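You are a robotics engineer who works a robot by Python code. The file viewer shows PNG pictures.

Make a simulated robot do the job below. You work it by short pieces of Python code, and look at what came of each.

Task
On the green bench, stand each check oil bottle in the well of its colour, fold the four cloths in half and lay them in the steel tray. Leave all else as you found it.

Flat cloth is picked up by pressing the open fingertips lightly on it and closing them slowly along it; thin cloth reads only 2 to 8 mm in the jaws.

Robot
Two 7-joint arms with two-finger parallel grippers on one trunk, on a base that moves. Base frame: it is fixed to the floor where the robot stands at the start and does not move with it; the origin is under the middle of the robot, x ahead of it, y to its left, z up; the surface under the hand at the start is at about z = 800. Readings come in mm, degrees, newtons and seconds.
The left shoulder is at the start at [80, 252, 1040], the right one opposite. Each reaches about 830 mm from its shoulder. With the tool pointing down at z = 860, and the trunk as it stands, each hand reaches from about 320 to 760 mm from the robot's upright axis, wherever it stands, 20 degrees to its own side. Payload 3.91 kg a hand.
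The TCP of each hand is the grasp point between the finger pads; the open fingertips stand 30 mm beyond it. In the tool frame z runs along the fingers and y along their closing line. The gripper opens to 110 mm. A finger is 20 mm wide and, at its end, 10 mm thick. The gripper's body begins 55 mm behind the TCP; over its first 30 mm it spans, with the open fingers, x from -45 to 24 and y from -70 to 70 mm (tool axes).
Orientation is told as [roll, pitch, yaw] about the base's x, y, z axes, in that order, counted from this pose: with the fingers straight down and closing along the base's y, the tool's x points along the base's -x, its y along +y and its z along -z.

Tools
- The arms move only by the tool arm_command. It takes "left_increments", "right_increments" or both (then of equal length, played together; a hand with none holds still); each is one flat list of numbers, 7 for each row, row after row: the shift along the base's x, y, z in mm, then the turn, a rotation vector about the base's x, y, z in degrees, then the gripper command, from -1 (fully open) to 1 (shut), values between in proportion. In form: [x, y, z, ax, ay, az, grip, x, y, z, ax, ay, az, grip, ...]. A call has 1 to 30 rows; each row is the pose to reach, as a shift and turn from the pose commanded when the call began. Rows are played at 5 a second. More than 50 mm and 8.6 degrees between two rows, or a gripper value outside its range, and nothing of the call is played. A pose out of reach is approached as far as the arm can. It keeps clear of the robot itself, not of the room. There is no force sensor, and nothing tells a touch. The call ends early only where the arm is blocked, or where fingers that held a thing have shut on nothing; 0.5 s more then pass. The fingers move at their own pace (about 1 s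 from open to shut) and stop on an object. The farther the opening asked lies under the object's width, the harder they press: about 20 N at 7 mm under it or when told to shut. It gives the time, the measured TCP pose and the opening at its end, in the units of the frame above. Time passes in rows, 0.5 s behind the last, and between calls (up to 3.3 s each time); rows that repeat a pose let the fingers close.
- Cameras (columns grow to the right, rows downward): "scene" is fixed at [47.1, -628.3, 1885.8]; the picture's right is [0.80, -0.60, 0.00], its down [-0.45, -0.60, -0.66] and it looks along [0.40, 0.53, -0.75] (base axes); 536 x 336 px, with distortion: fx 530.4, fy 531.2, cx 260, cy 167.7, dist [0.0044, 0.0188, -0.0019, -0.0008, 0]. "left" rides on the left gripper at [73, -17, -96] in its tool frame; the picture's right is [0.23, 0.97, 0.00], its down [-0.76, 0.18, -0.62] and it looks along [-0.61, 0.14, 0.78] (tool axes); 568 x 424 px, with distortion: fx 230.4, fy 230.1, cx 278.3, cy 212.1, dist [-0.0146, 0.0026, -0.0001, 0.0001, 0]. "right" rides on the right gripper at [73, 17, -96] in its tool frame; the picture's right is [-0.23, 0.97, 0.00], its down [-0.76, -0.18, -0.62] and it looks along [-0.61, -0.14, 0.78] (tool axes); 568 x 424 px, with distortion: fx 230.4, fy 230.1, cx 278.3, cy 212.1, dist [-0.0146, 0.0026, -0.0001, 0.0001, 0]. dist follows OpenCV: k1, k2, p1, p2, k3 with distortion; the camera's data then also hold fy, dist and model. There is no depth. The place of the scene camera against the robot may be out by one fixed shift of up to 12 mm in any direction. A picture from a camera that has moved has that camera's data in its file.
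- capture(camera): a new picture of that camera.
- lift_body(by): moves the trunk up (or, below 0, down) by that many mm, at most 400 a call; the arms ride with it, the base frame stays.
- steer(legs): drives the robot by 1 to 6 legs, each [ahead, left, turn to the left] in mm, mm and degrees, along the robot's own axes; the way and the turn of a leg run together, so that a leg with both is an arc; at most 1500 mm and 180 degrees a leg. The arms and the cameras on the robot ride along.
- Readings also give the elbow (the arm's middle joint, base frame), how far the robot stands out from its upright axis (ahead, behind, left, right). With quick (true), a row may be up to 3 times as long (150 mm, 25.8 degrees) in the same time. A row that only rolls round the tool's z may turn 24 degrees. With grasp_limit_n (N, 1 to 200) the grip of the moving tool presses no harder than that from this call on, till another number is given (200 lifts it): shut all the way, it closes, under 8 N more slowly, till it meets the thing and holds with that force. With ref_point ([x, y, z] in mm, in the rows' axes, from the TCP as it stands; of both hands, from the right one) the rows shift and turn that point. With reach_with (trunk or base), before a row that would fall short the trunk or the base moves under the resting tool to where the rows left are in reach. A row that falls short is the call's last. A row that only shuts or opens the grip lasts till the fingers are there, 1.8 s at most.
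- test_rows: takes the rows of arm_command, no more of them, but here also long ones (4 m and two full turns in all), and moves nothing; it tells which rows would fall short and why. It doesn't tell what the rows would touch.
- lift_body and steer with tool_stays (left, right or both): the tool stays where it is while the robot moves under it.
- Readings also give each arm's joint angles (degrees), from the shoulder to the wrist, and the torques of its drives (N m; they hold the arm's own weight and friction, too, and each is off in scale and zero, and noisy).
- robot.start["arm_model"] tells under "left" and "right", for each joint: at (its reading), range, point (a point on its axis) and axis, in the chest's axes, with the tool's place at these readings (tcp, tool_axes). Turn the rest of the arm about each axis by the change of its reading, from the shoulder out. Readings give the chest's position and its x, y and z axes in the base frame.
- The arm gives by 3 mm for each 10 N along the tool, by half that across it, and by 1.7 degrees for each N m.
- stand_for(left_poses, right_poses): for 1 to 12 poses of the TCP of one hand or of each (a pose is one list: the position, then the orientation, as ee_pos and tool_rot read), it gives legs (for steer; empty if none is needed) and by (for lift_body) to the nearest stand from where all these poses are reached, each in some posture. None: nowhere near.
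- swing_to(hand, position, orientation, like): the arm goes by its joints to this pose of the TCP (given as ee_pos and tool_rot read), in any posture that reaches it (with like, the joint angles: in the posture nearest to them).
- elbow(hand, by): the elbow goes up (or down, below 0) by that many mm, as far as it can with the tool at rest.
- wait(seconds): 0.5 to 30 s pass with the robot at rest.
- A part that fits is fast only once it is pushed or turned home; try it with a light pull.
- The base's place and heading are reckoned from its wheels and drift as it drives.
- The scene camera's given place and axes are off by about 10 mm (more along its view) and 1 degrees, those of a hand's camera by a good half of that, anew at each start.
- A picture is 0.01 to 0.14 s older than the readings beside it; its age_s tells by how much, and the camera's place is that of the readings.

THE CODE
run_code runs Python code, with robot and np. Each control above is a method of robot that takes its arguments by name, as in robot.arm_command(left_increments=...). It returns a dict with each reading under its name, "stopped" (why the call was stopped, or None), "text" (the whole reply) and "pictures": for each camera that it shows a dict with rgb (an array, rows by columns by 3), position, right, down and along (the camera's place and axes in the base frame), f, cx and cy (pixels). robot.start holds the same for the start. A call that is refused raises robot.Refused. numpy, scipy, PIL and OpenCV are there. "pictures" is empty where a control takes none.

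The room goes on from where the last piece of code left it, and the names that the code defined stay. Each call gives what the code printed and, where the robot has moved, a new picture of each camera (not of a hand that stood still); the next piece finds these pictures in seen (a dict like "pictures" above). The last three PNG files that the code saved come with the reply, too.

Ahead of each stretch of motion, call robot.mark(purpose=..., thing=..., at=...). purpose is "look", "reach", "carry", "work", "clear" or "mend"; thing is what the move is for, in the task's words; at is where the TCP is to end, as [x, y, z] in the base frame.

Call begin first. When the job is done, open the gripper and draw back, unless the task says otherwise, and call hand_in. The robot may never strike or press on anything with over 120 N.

Request:
begin()

```text
The code runs in /workdir/runs/start0.
time_s: 0.0
left_ee_pos: [453.0, 201.7, 992.7]
left_tool_rot: [-0.3, -0.4, -0.1]
left_gripper_width: 110.0
left_joint angles: [121.4, 42.5, -61.2, 113.7, 99.9, -115.1, 72.9]
left_joint torques: [15.66, 0.69, 8.08, -1.1, 0.08, 0.01, -0.06]
left_elbow: [344.1, 457.1, 1045.1]
right_ee_pos: [510.8, -110.4, 1015.3]
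right_tool_rot: [0.0, -0.4, 0.0]
right_gripper_width: 110.0
right_joint angles: [127.2, 24.3, -66.1, 93.9, -84.9, 114.9, -108.6]
right_joint torques: [18.3, 0.05, 7.9, 1.42, 0.14, -0.09, -0.08]
right_elbow: [393.9, -363.9, 1071.9]
trunk travel left (down, up): [-302.0, 213.0]
robot x, y, heading: [-0.8, -1.2, 0.2]
stands out: [560.0, 320.0, 530.0, 440.0]
chest position: [63.7, 0.0, 1051.4]
chest axes: [[0.8337, 0.0, -0.5523], [0.0, 1.0, 0.0], [0.5523, 0.0, 0.8337]]
at 0 s; pictures: scene, right, left
```

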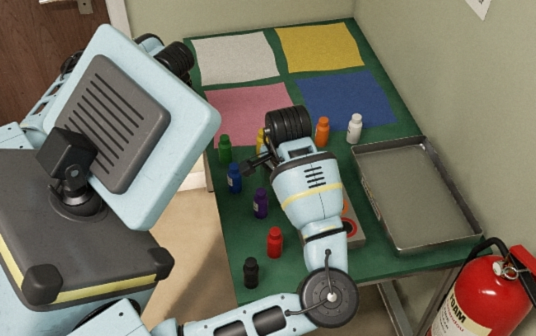

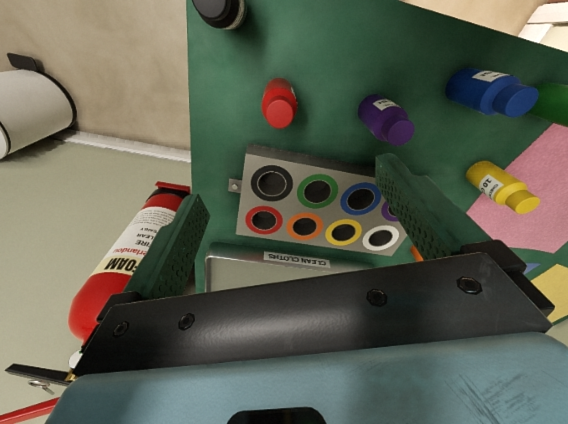

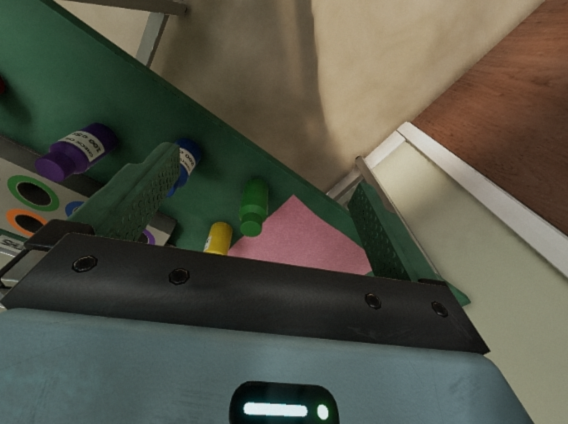

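```python
import cv2, json
from PIL import Image
S=robot.start
print(S.keys())
for k,v in S.items():
    if k not in('pictures','text'): print(k,v)
for c,p in S['pictures'].items():
    print(c,{k:v for k,v in p.items() if k!='rgb'})
def up(p,name,s=3,box=None):
    im=p['rgb'] if isinstance(p,dict) else p
    if box: im=im[box[1]:box[3],box[0]:box[2]]
    Image.fromarray(cv2.resize(np.ascontiguousarray(im),None,fx=s,fy=s,interpolation=cv2.INTER_CUBIC)).save(name)
up(S['pictures']['scene'],'a.png',3)
up(S['pictures']['right'],'b.png',3)
up(S['pictures']['left'],'c.png',3)
```

```text
dict_keys(['stopped', 'text', 'time_s', 'left_ee_pos', 'left_tool_rot', 'left_gripper_width', 'left_joint angles', 'left_joint torques', 'left_elbow', 'right_ee_pos', 'right_tool_rot', 'right_gripper_width', 'right_joint angles', 'right_joint torques', 'right_elbow', 'trunk travel left (down, up)', 'robot x, y, heading', 'stands out', 'chest position', 'chest axes', 'pictures', 'arm_model'])
stopped None
time_s 0.0
left_ee_pos [453.0, 201.7, 992.7]
left_tool_rot [-0.3, -0.4, -0.1]
left_gripper_width 110.0
left_joint angles [121.4, 42.5, -61.2, 113.7, 99.9, -115.1, 72.9]
left_joint torques [15.66, 0.69, 8.08, -1.1, 0.08, 0.01, -0.06]
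left_elbow [344.1, 457.1, 1045.1]
right_ee_pos [510.8, -110.4, 1015.3]
right_tool_rot [0.0, -0.4, 0.0]
right_gripper_width 110.0
right_joint angles [127.2, 24.3, -66.1, 93.9, -84.9, 114.9, -108.6]
right_joint torques [18.3, 0.05, 7.9, 1.42, 0.14, -0.09, -0.08]
right_elbow [393.9, -363.9, 1071.9]
trunk travel left (down, up) [-302.0, 213.0]
robot x, y, heading [-0.8, -1.2, 0.2]
stands out [560.0, 320.0, 530.0, 440.0]
chest position [63.7, 0.0, 1051.4]
chest axes [[0.8337, 0.0, -0.5523], [0.0, 1.0, 0.0], [0.5523, 0.0, 0.8337]]
arm_model {'left': {'at': [121.45, 42.48, -61.2, 113.73, 99.94, -115.14, 72.93], 'range': [[-66.0, 170.0], [-23.0, 147.0], [-147.0, 147.0], [2.0, 144.0], [-164.0, 164.0], [-115.0, 115.0], [-172.0, 172.0]], 'point': [[20.0, 182.0, 0.0], [20.0, 252.0, 0.0], [82.8, 319.4, 38.4], [237.0, 457.3, 149.6], [255.3, 383.2, 218.4], [250.9, 202.8, 323.7], [281.6, 202.5, 278.1]], 'axis': [[0.0, -1.0, 0.0], [-0.5217, 0.0, 0.8531], [-0.6292, -0.6753, -0.3848], [0.7347, -0.3553, -0.5779], [0.0211, 0.8634, -0.504], [-0.7947, -0.2914, -0.5325], [-0.5581, 0.0059, 0.8297]], 'slides': [False, False, False, False, False, False, False], 'tcp': [356.9, 201.7, 166.1], 'tool_axes': [[-0.8297, 0.0023, -0.5582], [0.0052, 1.0, -0.0036], [0.5581, -0.0059, -0.8297]]}, 'right': {'at': [127.17, 24.28, -66.06, 93.94, -84.92, 114.91, -108.64], 'range': [[-66.0, 170.0], [-23.0, 147.0], [-147.0, 147.0], [2.0, 144.0], [-164.0, 164.0], [-115.0, 115.0], [-172.0, 172.0]], 'point': [[20.0, -182.0, 0.0], [20.0, -252.0, 0.0], [92.5, -293.0, 55.0], [263.4, -363.8, 199.8], [285.6, -289.9, 267.7], [286.5, -110.4, 374.5], [317.2, -110.4, 328.9]], 'axis': [[0.0, -1.0, 0.0], [0.6042, 0.0, -0.7968], [0.7264, -0.4112, 0.5508], [-0.6852, -0.3699, 0.6275], [0.0042, 0.8594, 0.5113], [-0.7862, 0.3188, -0.5294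], [0.5587, 0.0006, -0.8294]], 'slides': [False, False, False, False, False, False, False], 'tcp': [392.7, -110.3, 216.9], 'tool_axes': [[-0.8294, -0.0008, -0.5587], [-0.001, 1.0, 0.0001], [0.5587, 0.0006, -0.8294]]}}
scene {'position': array([  47.1, -628.3, 1885.8]), 'right': array([ 0.7983, -0.6022,  0.    ]), 'down': array([-0.451 , -0.5978, -0.6628]), 'along': array([ 0.3991,  0.5291, -0.7488]), 'f': 530.4, 'cx': 260.0, 'cy': 167.7, 'fy': 531.2, 'dist': array([ 0.0044,  0.0188, -0.0019, -0.0008,  0.    ]), 'model': 'radial', 'age_s': 0.127}
right {'position': array([ 437.8,  -94.4, 1110.3]), 'right': array([0.2275, 0.9738, 0.0014]), 'down': array([ 0.7571, -0.1778,  0.6287]), 'along': array([ 0.6124, -0.142 , -0.7777]), 'f': 230.4, 'cx': 278.3, 'cy': 212.1, 'fy': 230.1, 'dist': array([-0.0146,  0.0026, -0.0001,  0.0001,  0.    ]), 'model': 'radial', 'age_s': 0.041}
left {'position': array([ 380.7,  186. , 1089.5]), 'right': array([-0.2241,  0.9745, -0.008 ]), 'down': array([0.7582, 0.1794, 0.6269]), 'along': array([ 0.6123,  0.1345, -0.7791]), 'f': 230.4, 'cx': 278.3, 'cy': 212.1, 'fy': 230.1, 'dist': array([-0.0146,  0.0026, -0.0001,  0.0001,  0.    ]), 'model': 'radial', 'age_s': 0.021}
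at 0 s; pictures: a.png, b.png, c.png
```

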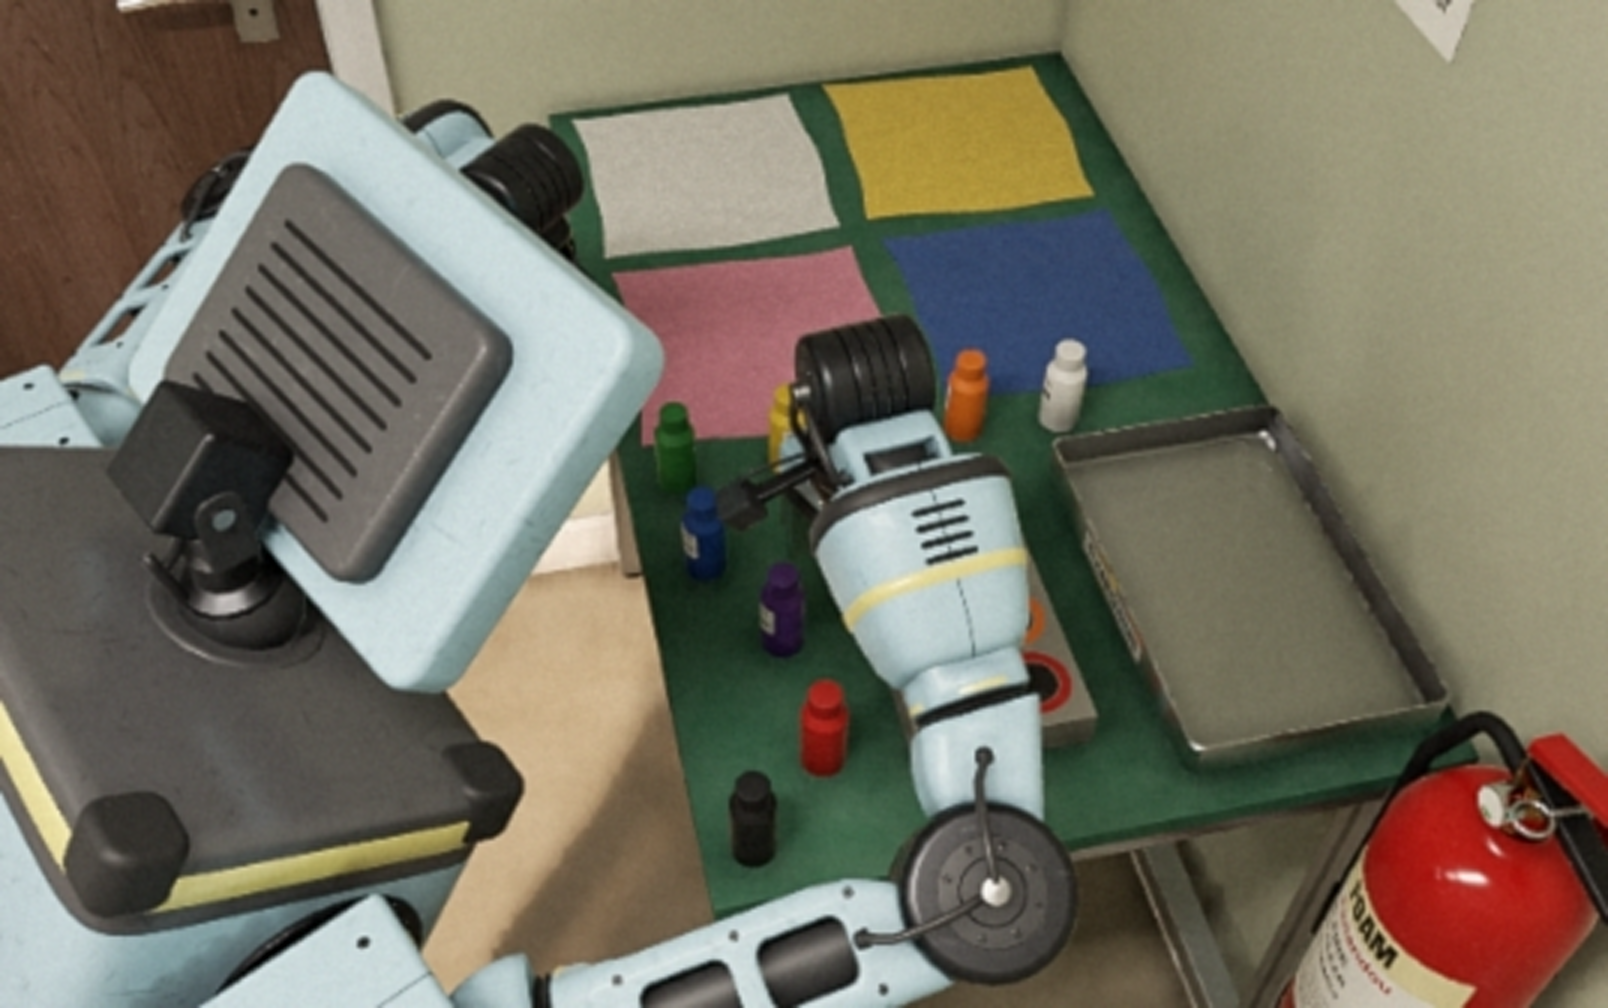

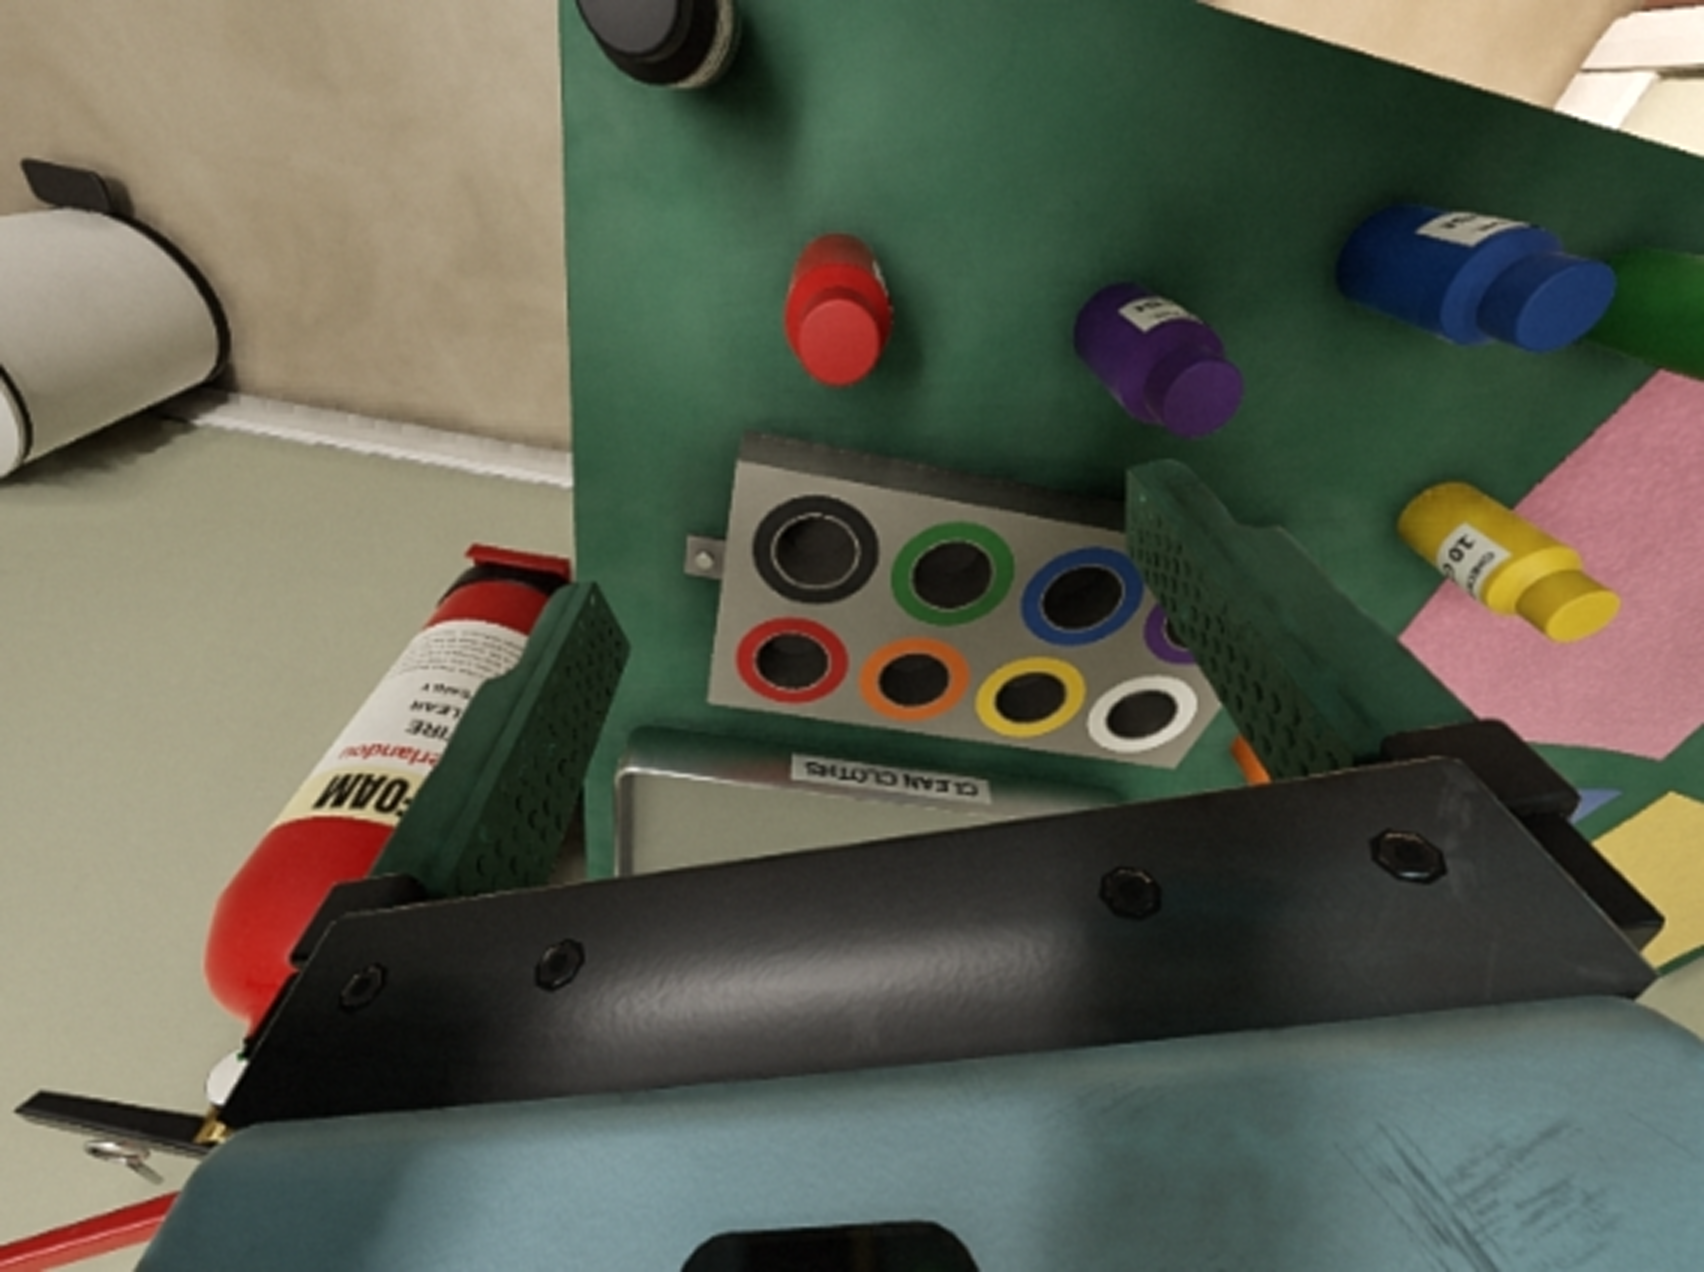

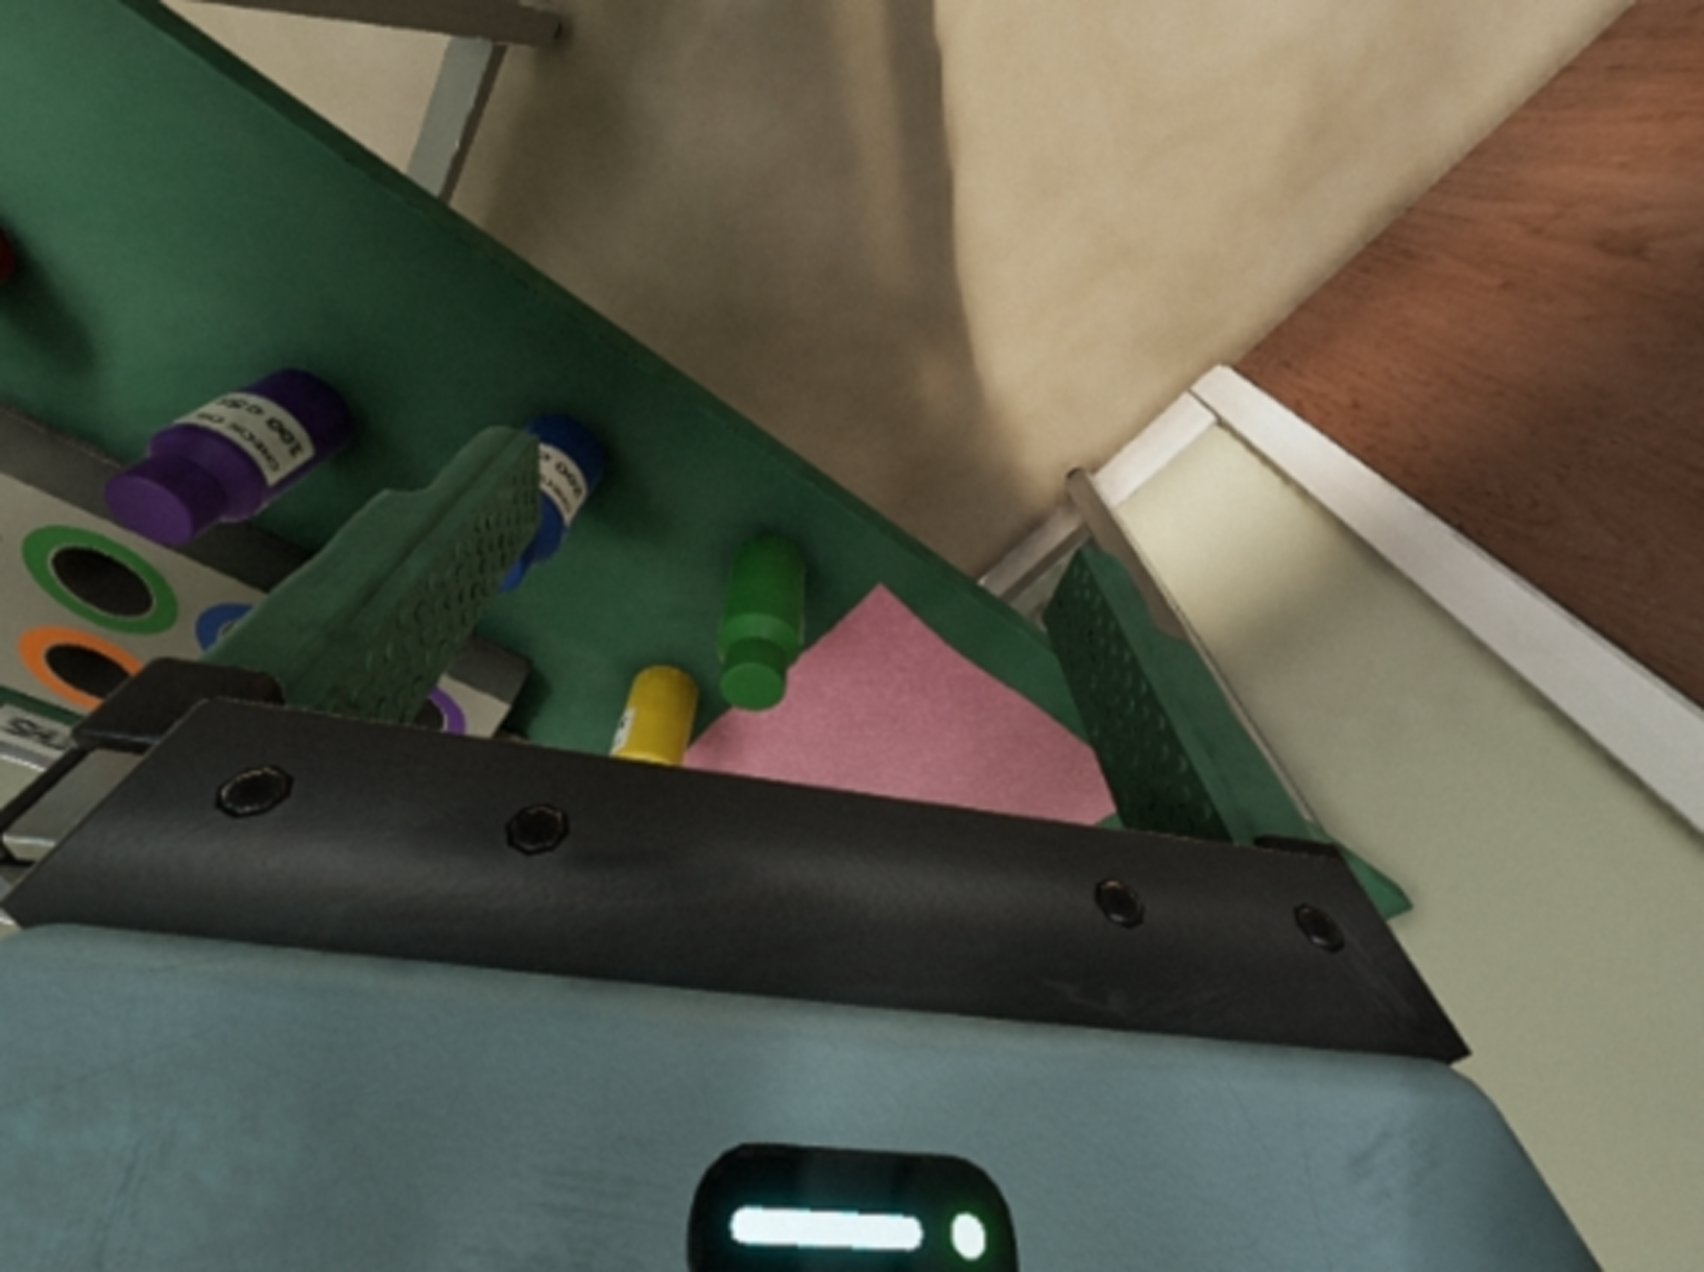

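```python
def K(p): return np.array([[p['f'],0,p['cx']],[0,p.get('fy',p['f']),p['cy']],[0,0,1]])
def Rm(p): return np.array([p['right'],p['down'],p['along']])
def ray(p,uv):
    n=cv2.undistortPoints(np.array([[uv]],float),K(p),np.array(p['dist']))[0,0]
    d=Rm(p).T@np.array([n[0],n[1],1]); return np.array(p['position'],float),d/np.linalg.norm(d)
def hit(p,uv,z):
    o,d=ray(p,uv); return o+d*(z-o[2])/d[2]
def proj(p,X):
    X=np.atleast_2d(np.array(X,float)); Xc=(X-p['position'])@Rm(p).T
    uv,_=cv2.projectPoints(Xc,np.zeros(3),np.zeros(3),K(p),np.array(p['dist'])); return uv[:,0]
def tri(obs):
    A=np.zeros((3,3));b=np.zeros(3);rs=[ray(p,uv) for p,uv in obs]
    for o,d in rs:
        M=np.eye(3)-np.outer(d,d);A+=M;b+=M@o
    X=np.linalg.solve(A,b)
    return X,[np.linalg.norm(np.cross(X-o,d)) for o,d in rs]
np.set_printoptions(precision=1,suppress=True)
P0=S['pictures'];sc,rc,lc=P0['scene'],P0['right'],P0['left']
def u3(x,y,s=3): return ((x+.5)/s-.5,(y+.5)/s-.5)
caps={'red':[(sc,u3(826,692)),(rc,u3(839,341))],
'purple':[(sc,u3(785,574)),(rc,u3(1203,398)),(lc,u3(148,504))],
'blue':[(sc,u3(702,497)),(rc,u3(1565,304))],
'green':[(sc,u3(673,412)),(lc,u3(752,685))],
'yellow':[(sc,u3(790,392)),(rc,u3(1589,615))]}
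for k,o in caps.items(): print(k,*tri(o))
print('purple rl',tri(caps['purple'][1:]))
print('pink corner',tri([(sc,u3(643,443)),(lc,u3(881,584))]))
print('pink corner',tri([(rc,u3(1400,637)),(sc,u3(905,405))]))
print('green well',tri([(rc,u3(952,573)),(lc,u3(100,580))]))
print('orange well',tri([(rc,u3(914,678)),(lc,u3(88,670))]))
print('red well',tri([(rc,u3(792,659)),(sc,u3(1036,682))]))
for n,pts in {'bench':[(550,116),(1060,53),(1478,755),(715,915)],'white':[(573,120),(790,94),(839,226),(606,258)],'yellow':[(824,85),(1033,67),(1094,196),(868,218)],'pink':[(612,273),(851,247),(643,443)],'blue':[(885,241),(1108,211),(1192,364)]}.items():
    print(n,[hit(sc,u3(*q),800) for q in pts])
print('tray',[hit(sc,u3(*q),840) for q in [(1055,440),(1275,405),(1448,702),(1197,752)]])
for k,q in dict(black=(753,783),orange=(971,359),white=(1071,350)).items(): print(k,hit(sc,u3(*q),890))
```

```text
red [ 489.4 -105.   904.5] [np.float64(4.865244472114597), np.float64(4.865244472114491)]
purple [529.7   0.  903.5] [np.float64(4.4401188871095645), np.float64(6.41514418134479), np.float64(4.257284426759677)]
blue [582.8 202.7 783.2] [np.float64(1.2294770711404448), np.float64(1.2294770711407037)]
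green [550.1 194.2 914.9] [np.float64(3.874728254826451), np.float64(3.874728254826141)]
yellow [667.7 171.7 889.6] [np.float64(5.948156272047602), np.float64(5.948156272047595)]
purple rl (array([532.6,  -3. , 899.5]), [np.float64(4.263127987854684), np.float64(4.263127987854786)])
pink corner (array([545.4, 242.2, 841.3]), [np.float64(2.726370106489007), np.float64(2.7263701064890045)])
pink corner (array([883.6, 266.7, 676.2]), [np.float64(6.171936715662766), np.float64(6.1719367156625475)])
green well (array([612.2, -83.3, 853.1]), [np.float64(3.354602667562068), np.float64(3.35460266756205)])
orange well (array([ 668.9, -109.5,  855.1]), [np.float64(3.148950514673379), np.float64(3.1489505146734076)])
red well (array([ 649.6, -166.7,  849.3]), [np.float64(1.826804889708402), np.float64(1.8268048897085751)])
bench [array([773.2, 778.7, 800. ]), array([1335.3,  517.2,  800. ]), array([ 909.2, -410.7,  800. ]), array([ 341.7, -156.4,  800. ])]
white [array([790.3, 756. , 800. ]), array([1022.1,  646.5,  800. ]), array([916.1, 419.9, 800. ]), array([686.8, 526.1, 800. ])]
yellow [array([1065.4,  636.8,  800. ]), array([1288.8,  515. ,  800. ]), array([1171.8,  291.8,  800. ]), array([949.6, 411.7, 800. ])]
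pink [array([678.7, 502. , 800. ]), array([904.4, 384.7, 800. ]), array([568.2, 278.6, 800. ])]
blue [array([939.6, 370.7, 800. ]), array([1165.4,  263.7,  800. ]), array([1060.9,   41.5,  800. ])]
tray [array([850.4,  22.5, 840. ]), array([1044.3,  -67.9,  840. ]), array([ 899.5, -373.9,  840. ]), array([ 707. , -286.6,  840. ])]
black [ 399.5 -127.5  890. ]
orange [821.5 111.6 890. ]
white [902.4  65.5 890. ]
at 0 s; pictures: none, as the robot has not moved
```

```python
for x in (700,760,820,880,950):
    r=robot.test_rows(left_increments=[x-453,50,830-992.7,0,0,0,-1])
    print(x,r['text'])
for x in (700,760,820,880,950):
    r=robot.stand_for(left_poses=[[x,120,830,0,0,0]],right_poses=[[x,-120,830,0,0,0]])
    print(x,r['text'])
print(r)
```

```text
700 every row is in reach
760 left hand would fall short: row 1 (row 1: the arm is stretched; short by 40.0 mm and 0.0 degrees; no clear posture reaches the last pose from here; it does with the base 100.0 mm ahead and 0.0 to the left; it does with the tool turned by [0.0, -30.0, 0.0] degrees about the base axes; with reach_with the robot looks for a place from which the rows are in reach)
820 left hand would fall short: row 1 (row 1: the arm is stretched; short by 106.0 mm and 0.0 degrees; no clear posture reaches the last pose from here; it does with the base 200.0 mm ahead and 0.0 to the left; with reach_with the robot looks for a place from which the rows are in reach)
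880 left hand would fall short: row 1 (row 1: the arm is stretched; short by 169.0 mm and 0.0 degrees; no clear posture reaches the last pose from here; it does with the base 200.0 mm ahead and 0.0 to the left and the trunk moved by -150.0; with reach_with the robot looks for a place from which the rows are in reach)
950 left hand would fall short: row 1 (row 1: the arm is stretched; short by 241.0 mm and 0.0 degrees; no clear posture reaches the last pose from here; it does with the base 300.0 mm ahead and 0.0 to the left; with reach_with the robot looks for a place from which the rows are in reach)
700 legs: [[150.0, 75.0, 0.0]]
by: 0.0
760 legs: [[225.0, 150.0, 0.0], [0.0, 0.0, -15.0]]
by: -100.0
820 legs: [[375.0, 225.0, 0.0]]
by: 0.0
880 legs: [[375.0, 225.0, 0.0], [0.0, 0.0, -15.0]]
by: 0.0
950 legs: [[450.0, 225.0, 0.0], [0.0, 0.0, -15.0]]
by: 100.0
{'stopped': None, 'text': 'legs: [[450.0, 225.0, 0.0], [0.0, 0.0, -15.0]]\nby: 100.0', 'legs': [[450.0, 225.0, 0.0], [0.0, 0.0, -15.0]], 'by': 100.0, 'pictures': {}}
at 0 s; pictures: scene
```

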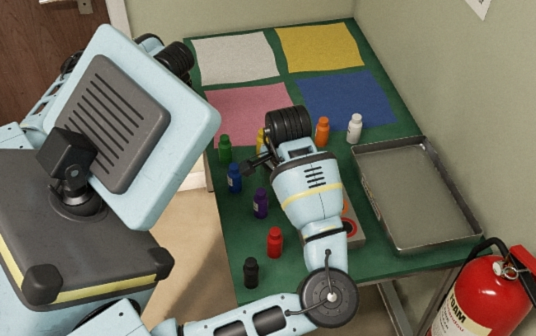

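```python
from scipy.spatial.transform import Rotation as Ro
R0=np.diag([-1.,1,-1])
def Rtool(rpy): return Ro.from_euler('xyz',rpy,degrees=True).as_matrix()@R0
def rpy_of(R): return Ro.from_matrix(R@R0.T).as_euler('xyz',degrees=True)
for h in('right','left'):
    p=P0[h];R=Rtool(S[h+'_tool_rot']);t=np.array(S[h+'_ee_pos'])
    print(h,'cam in tool',R.T@(p['position']-t)); 
    with np.printoptions(precision=4): print(Rm(p)@R)
    im=cv2.resize(p['rgb'],None,fx=6,fy=6,interpolation=cv2.INTER_CUBIC)
    for sy in(-1,1):
        for x in(-10,10):
            for y in (55,65):
                q=proj(p,t+R@np.array([x,sy*y,30]))[0]; print(x,sy*y,q)
                cv2.circle(im,tuple(((q+.5)*6).astype(int)),4,(255,0,0),-1)
    Image.fromarray(im[120*6:300*6,130*6:430*6]).save(h+'.png')
```

```text
right cam in tool [ 72.3  16.  -95.5]
[[-0.2275  0.9738  0.0002]
 [-0.7615 -0.1778 -0.6234]
 [-0.607  -0.142   0.782 ]]
-10 -55 [205.  207.9]
-10 -65 [191.7 210.5]
10 -55 [191.8 183.6]
10 -65 [177.6 186.6]
-10 55 [369.8 175.9]
-10 65 [386.4 172.7]
10 55 [370.2 145.8]
10 65 [388.4 142. ]
left cam in tool [ 71.6 -16.3 -97.2]
[[ 0.2259  0.9741  0.0013]
 [-0.7622  0.1775 -0.6225]
 [-0.6066  0.1397  0.7826]]
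-10 -55 [188.8 174. ]
-10 -65 [172.3 170.8]
10 -55 [188.6 143.9]
10 -65 [170.5 140.1]
-10 55 [352.4 205.8]
-10 65 [365.7 208.4]
10 55 [365.6 181.5]
10 65 [379.8 184.5]
at 0 s; pictures: right.png, left.png
```

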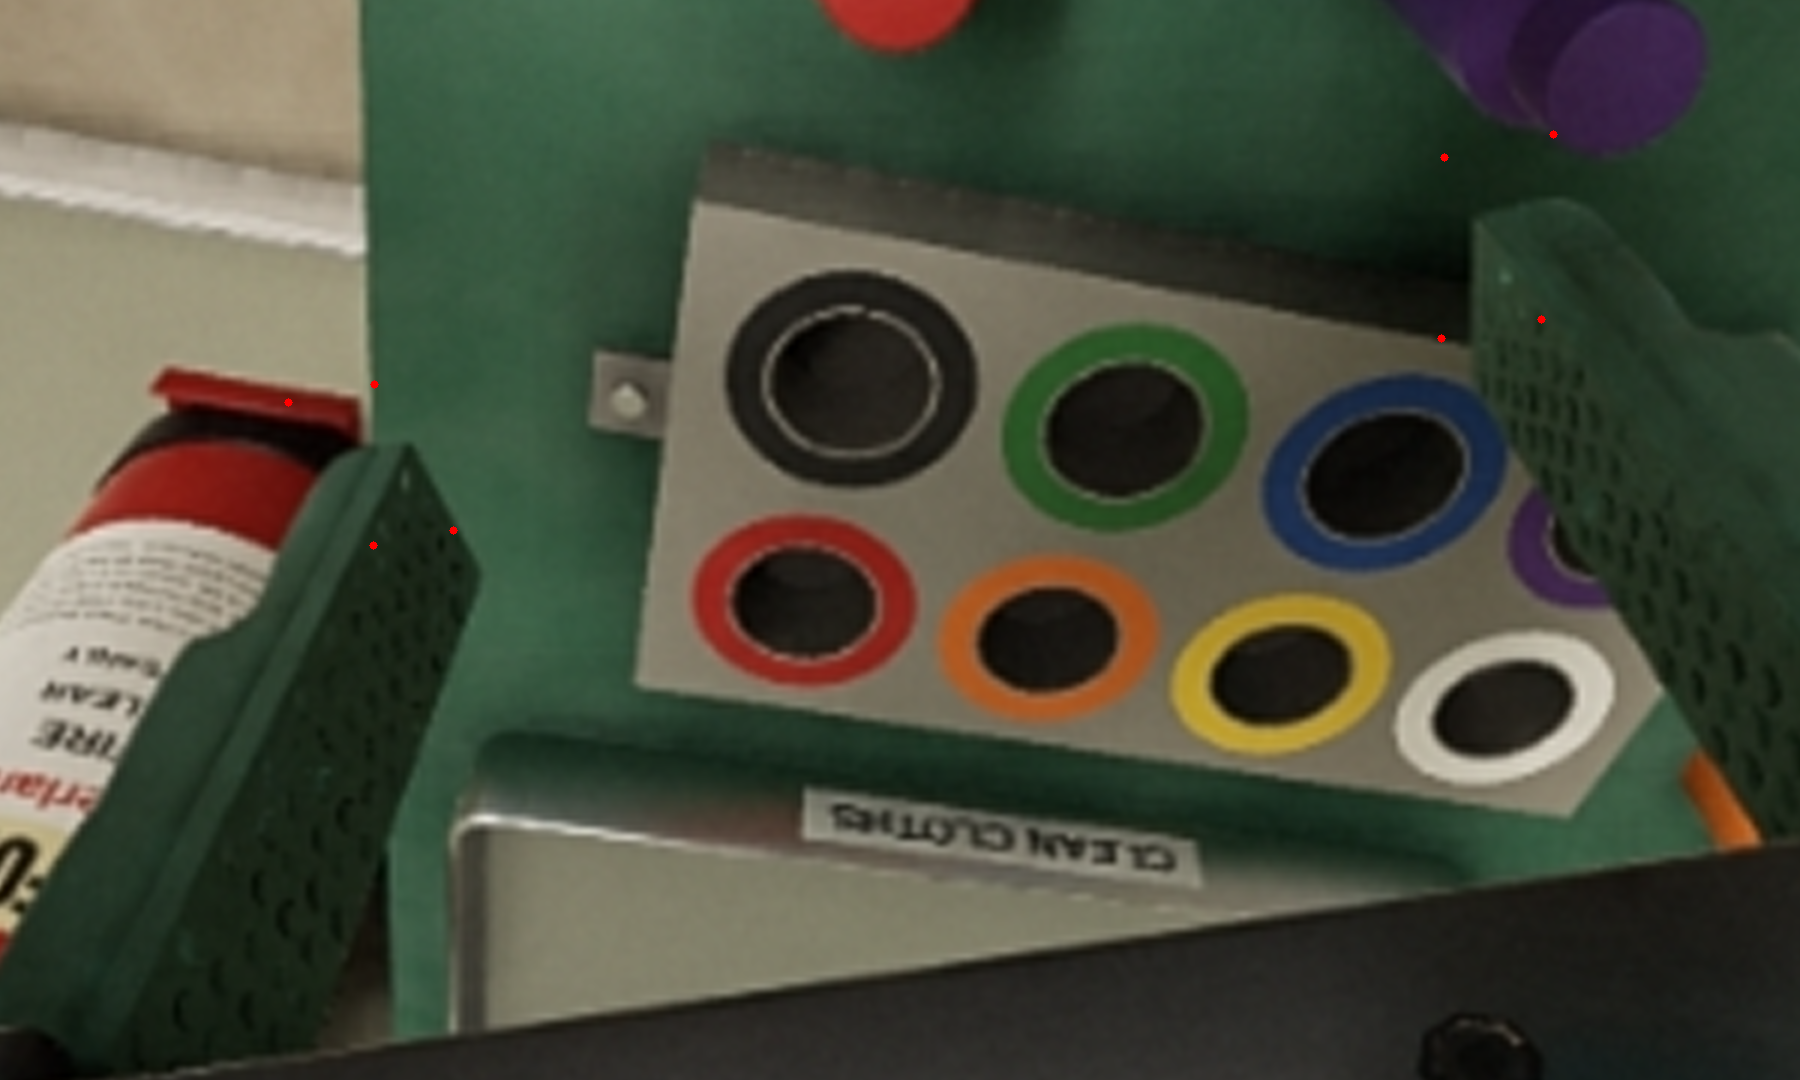

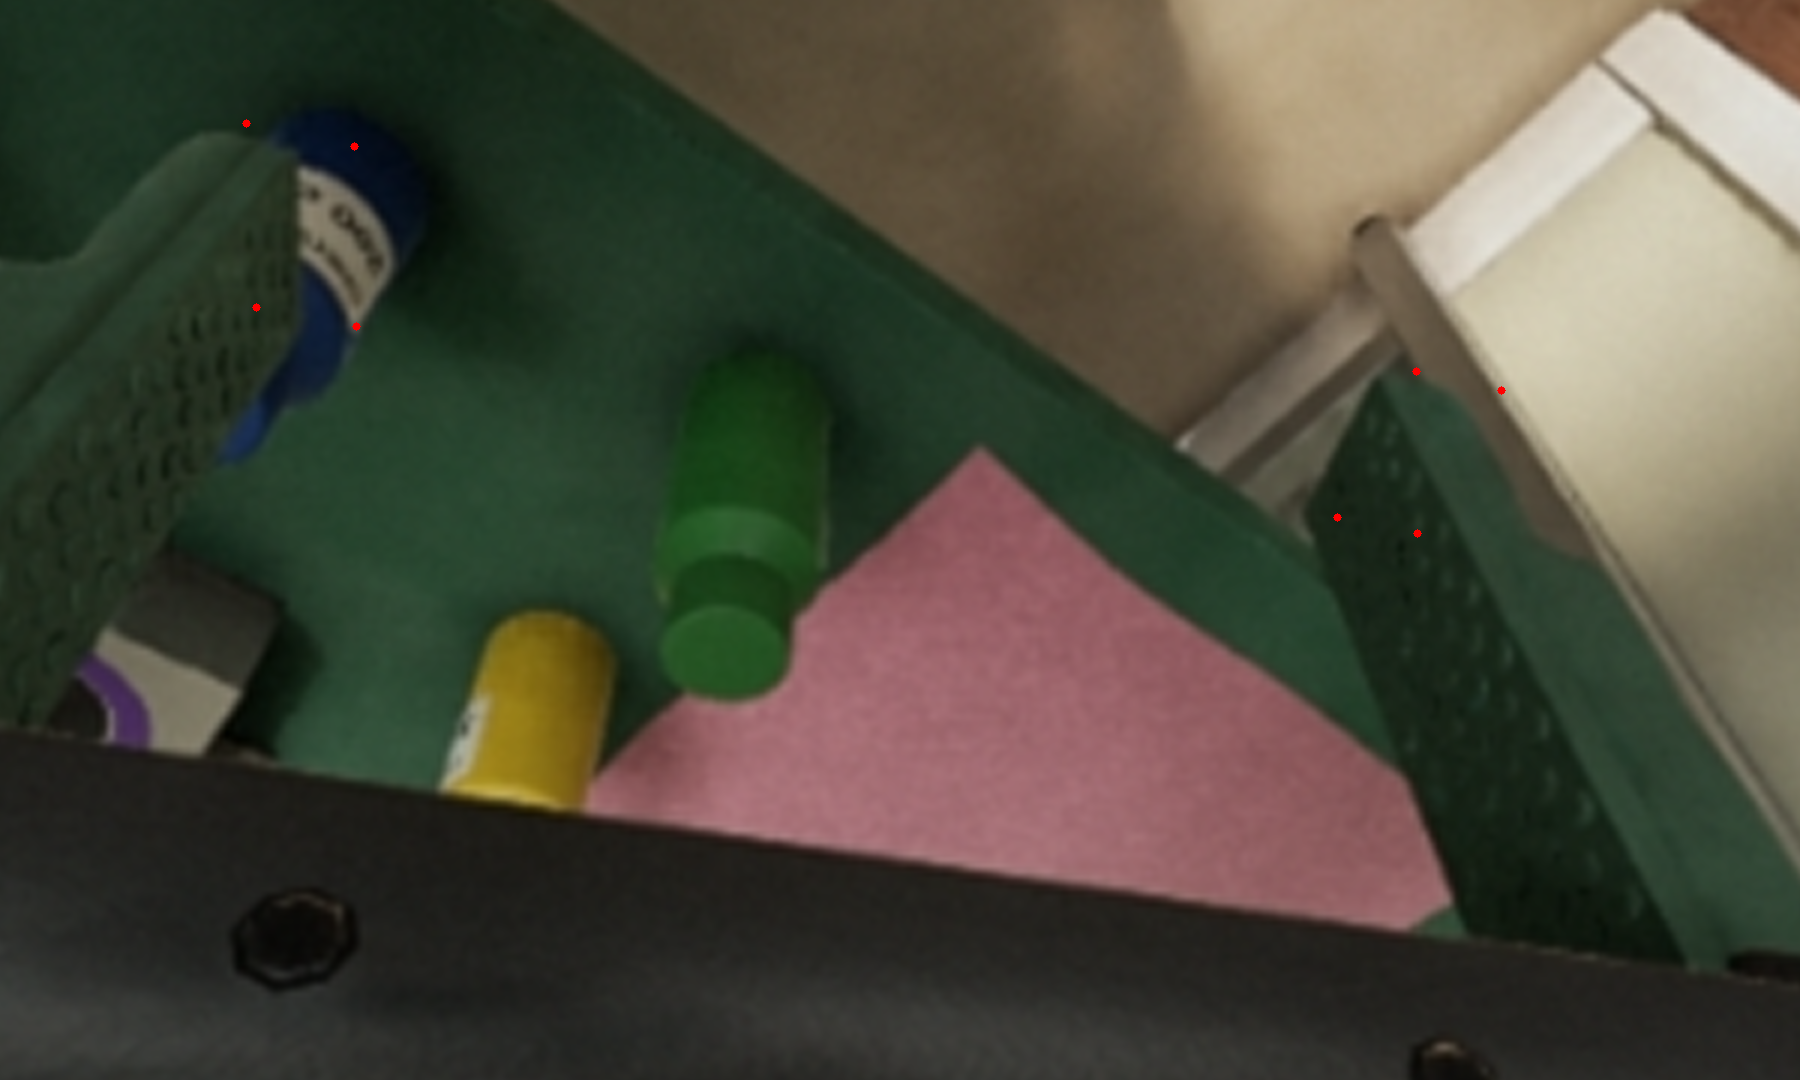

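```python
from scipy.optimize import least_squares
from scipy.ndimage import map_coordinates, gaussian_filter
def crop(p,box,s,name,marks=None,gamma=1.0,grid=False):
    im=p['rgb'] if isinstance(p,dict) else p
    if gamma!=1: im=(255*(im/255.)**gamma).astype(np.uint8)
    x0,y0,x1,y1=[int(v) for v in box]
    big=cv2.resize(np.ascontiguousarray(im[y0:y1,x0:x1]),None,fx=s,fy=s,interpolation=cv2.INTER_CUBIC)
    if marks is not None:
        for q in np.vstack(marks):
            if np.all(np.abs(q)<5000): cv2.circle(big,(int(round((q[0]-x0+.5)*s-.5)),int(round((q[1]-y0+.5)*s-.5))),1,(0,255,255),-1)
    if grid:
        for x in range((x0//20+1)*20,x1,20):
            X=int((x-x0+.5)*s);cv2.line(big,(X,0),(X,8),(255,255,255),1);cv2.putText(big,str(x),(X-12,20),0,.4,(255,255,255),1)
        for y in range((y0//20+1)*20,y1,20):
            Y=int((y-y0+.5)*s);cv2.line(big,(0,Y),(8,Y),(255,255,255),1);cv2.putText(big,str(y),(10,Y+4),0,.4,(255,255,255),1)
    if name: Image.fromarray(big).save(name)
    return big
def circ(c,r,n=60):
    a=np.linspace(0,2*np.pi,n,endpoint=False); return np.array(c,float)+np.c_[r*np.cos(a),r*np.sin(a),0*a]
def samp(img,uv):
    return np.stack([map_coordinates(img[...,k],[uv[:,1],uv[:,0]],order=1,mode='nearest') for k in range(3)],1)
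def fitcirc(p,c,r,w=3.,n=72,it=3,fixr=False,verbose=False):
    # horizontal circle at height c[2]; radial edge search
    img=gaussian_filter(p['rgb'].astype(float),(0.5,0.5,0)); c=np.array(c,float)
    a=np.linspace(0,2*np.pi,n,endpoint=False);D=np.c_[np.cos(a),np.sin(a),0*a]
    for _ in range(it):
        t=np.linspace(-w,w,41);pts=[];gs=[]
        for d in D:
            uv=proj(p,c+np.outer(r+t,d))
            if uv.min()<1 or uv[:,0].max()>img.shape[1]-2 or uv[:,1].max()>img.shape[0]-2: continue
            v=samp(img,uv);g=np.linalg.norm(np.gradient(v,axis=0),axis=1);g=gaussian_filter(g,1.5)
            k=g.argmax()
            if k in(0,40): continue
            pts.append(c+(r+t[k])*d);gs.append(g[k])
        pts=np.array(pts)
        f=lambda x:np.hypot(pts[:,0]-x[0],pts[:,1]-x[1])-(r if fixr else x[2])
        s=least_squares(f,[c[0],c[1],r],loss='cauchy',f_scale=.3)
        c[:2]=s.x[:2]; r=r if fixr else s.x[2]; w=max(w*.7,1.8)
    return c,r,(np.abs(s.fun)<.5).sum()/n
wuv=dict(black=(815,548),green=(952,573),blue=(1082,595),red=(792,659),orange=(914,678),yellow=(1031,697),white=(1142,713))
mk=[]
for k,q in wuv.items():
    c,r,ql=fitcirc(rc,hit(rc,u3(*q),850),26.5); print(k,c,round(r,2),round(ql,2),proj(rc,c)); mk.append(proj(rc,circ(c,r)))
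for k,q in dict(red=(839,341),purple=(1203,398),blue=(1565,304),yellow=(1589,615)).items():
    c,r,ql=fitcirc(rc,hit(rc,u3(*q),900),12); print('cap',k,c,round(r,2),round(ql,2),proj(rc,c)); mk.append(proj(rc,circ(c,r)))
crop(rc,(170,0,568,280),4,'a.png',mk,0.8)
crop(sc,(190,90,400,310),7,'b.png',None,0.8,True)
```

```text
black [ 593.8 -139.8  850. ] 27.86 0.9 [[271.5 183.8]]
green [620.1 -82.7 850. ] 27.95 0.94 [[317.  191.7]]
blue [646.4 -25.8 850. ] 27.94 0.72 [[360.1 199.2]]
red [ 653.3 -167.   850. ] 27.92 0.78 [[263.6 220.4]]
orange [ 679.4 -109.8  850. ] 27.95 0.76 [[304.2 226.5]]
yellow [705.9 -52.6 850. ] 28.31 0.72 [[342.9 232.4]]
white [732.3   4.8 850. ] 28.42 0.69 [[380. 238.]]
cap red [ 496.1 -107.2  900. ] 11.87 0.92 [[278.9 114.2]]
cap purple [537.5  -1.8 900. ] 11.91 0.88 [[400.3 132.9]]
cap blue [533.   97.5 900. ] 12.15 0.89 [[521.2 102.3]]
cap yellow [659.5 151.1 900. ] 12.28 0.58 [[526.8 205.2]]
at 0 s; pictures: a.png, b.png
```

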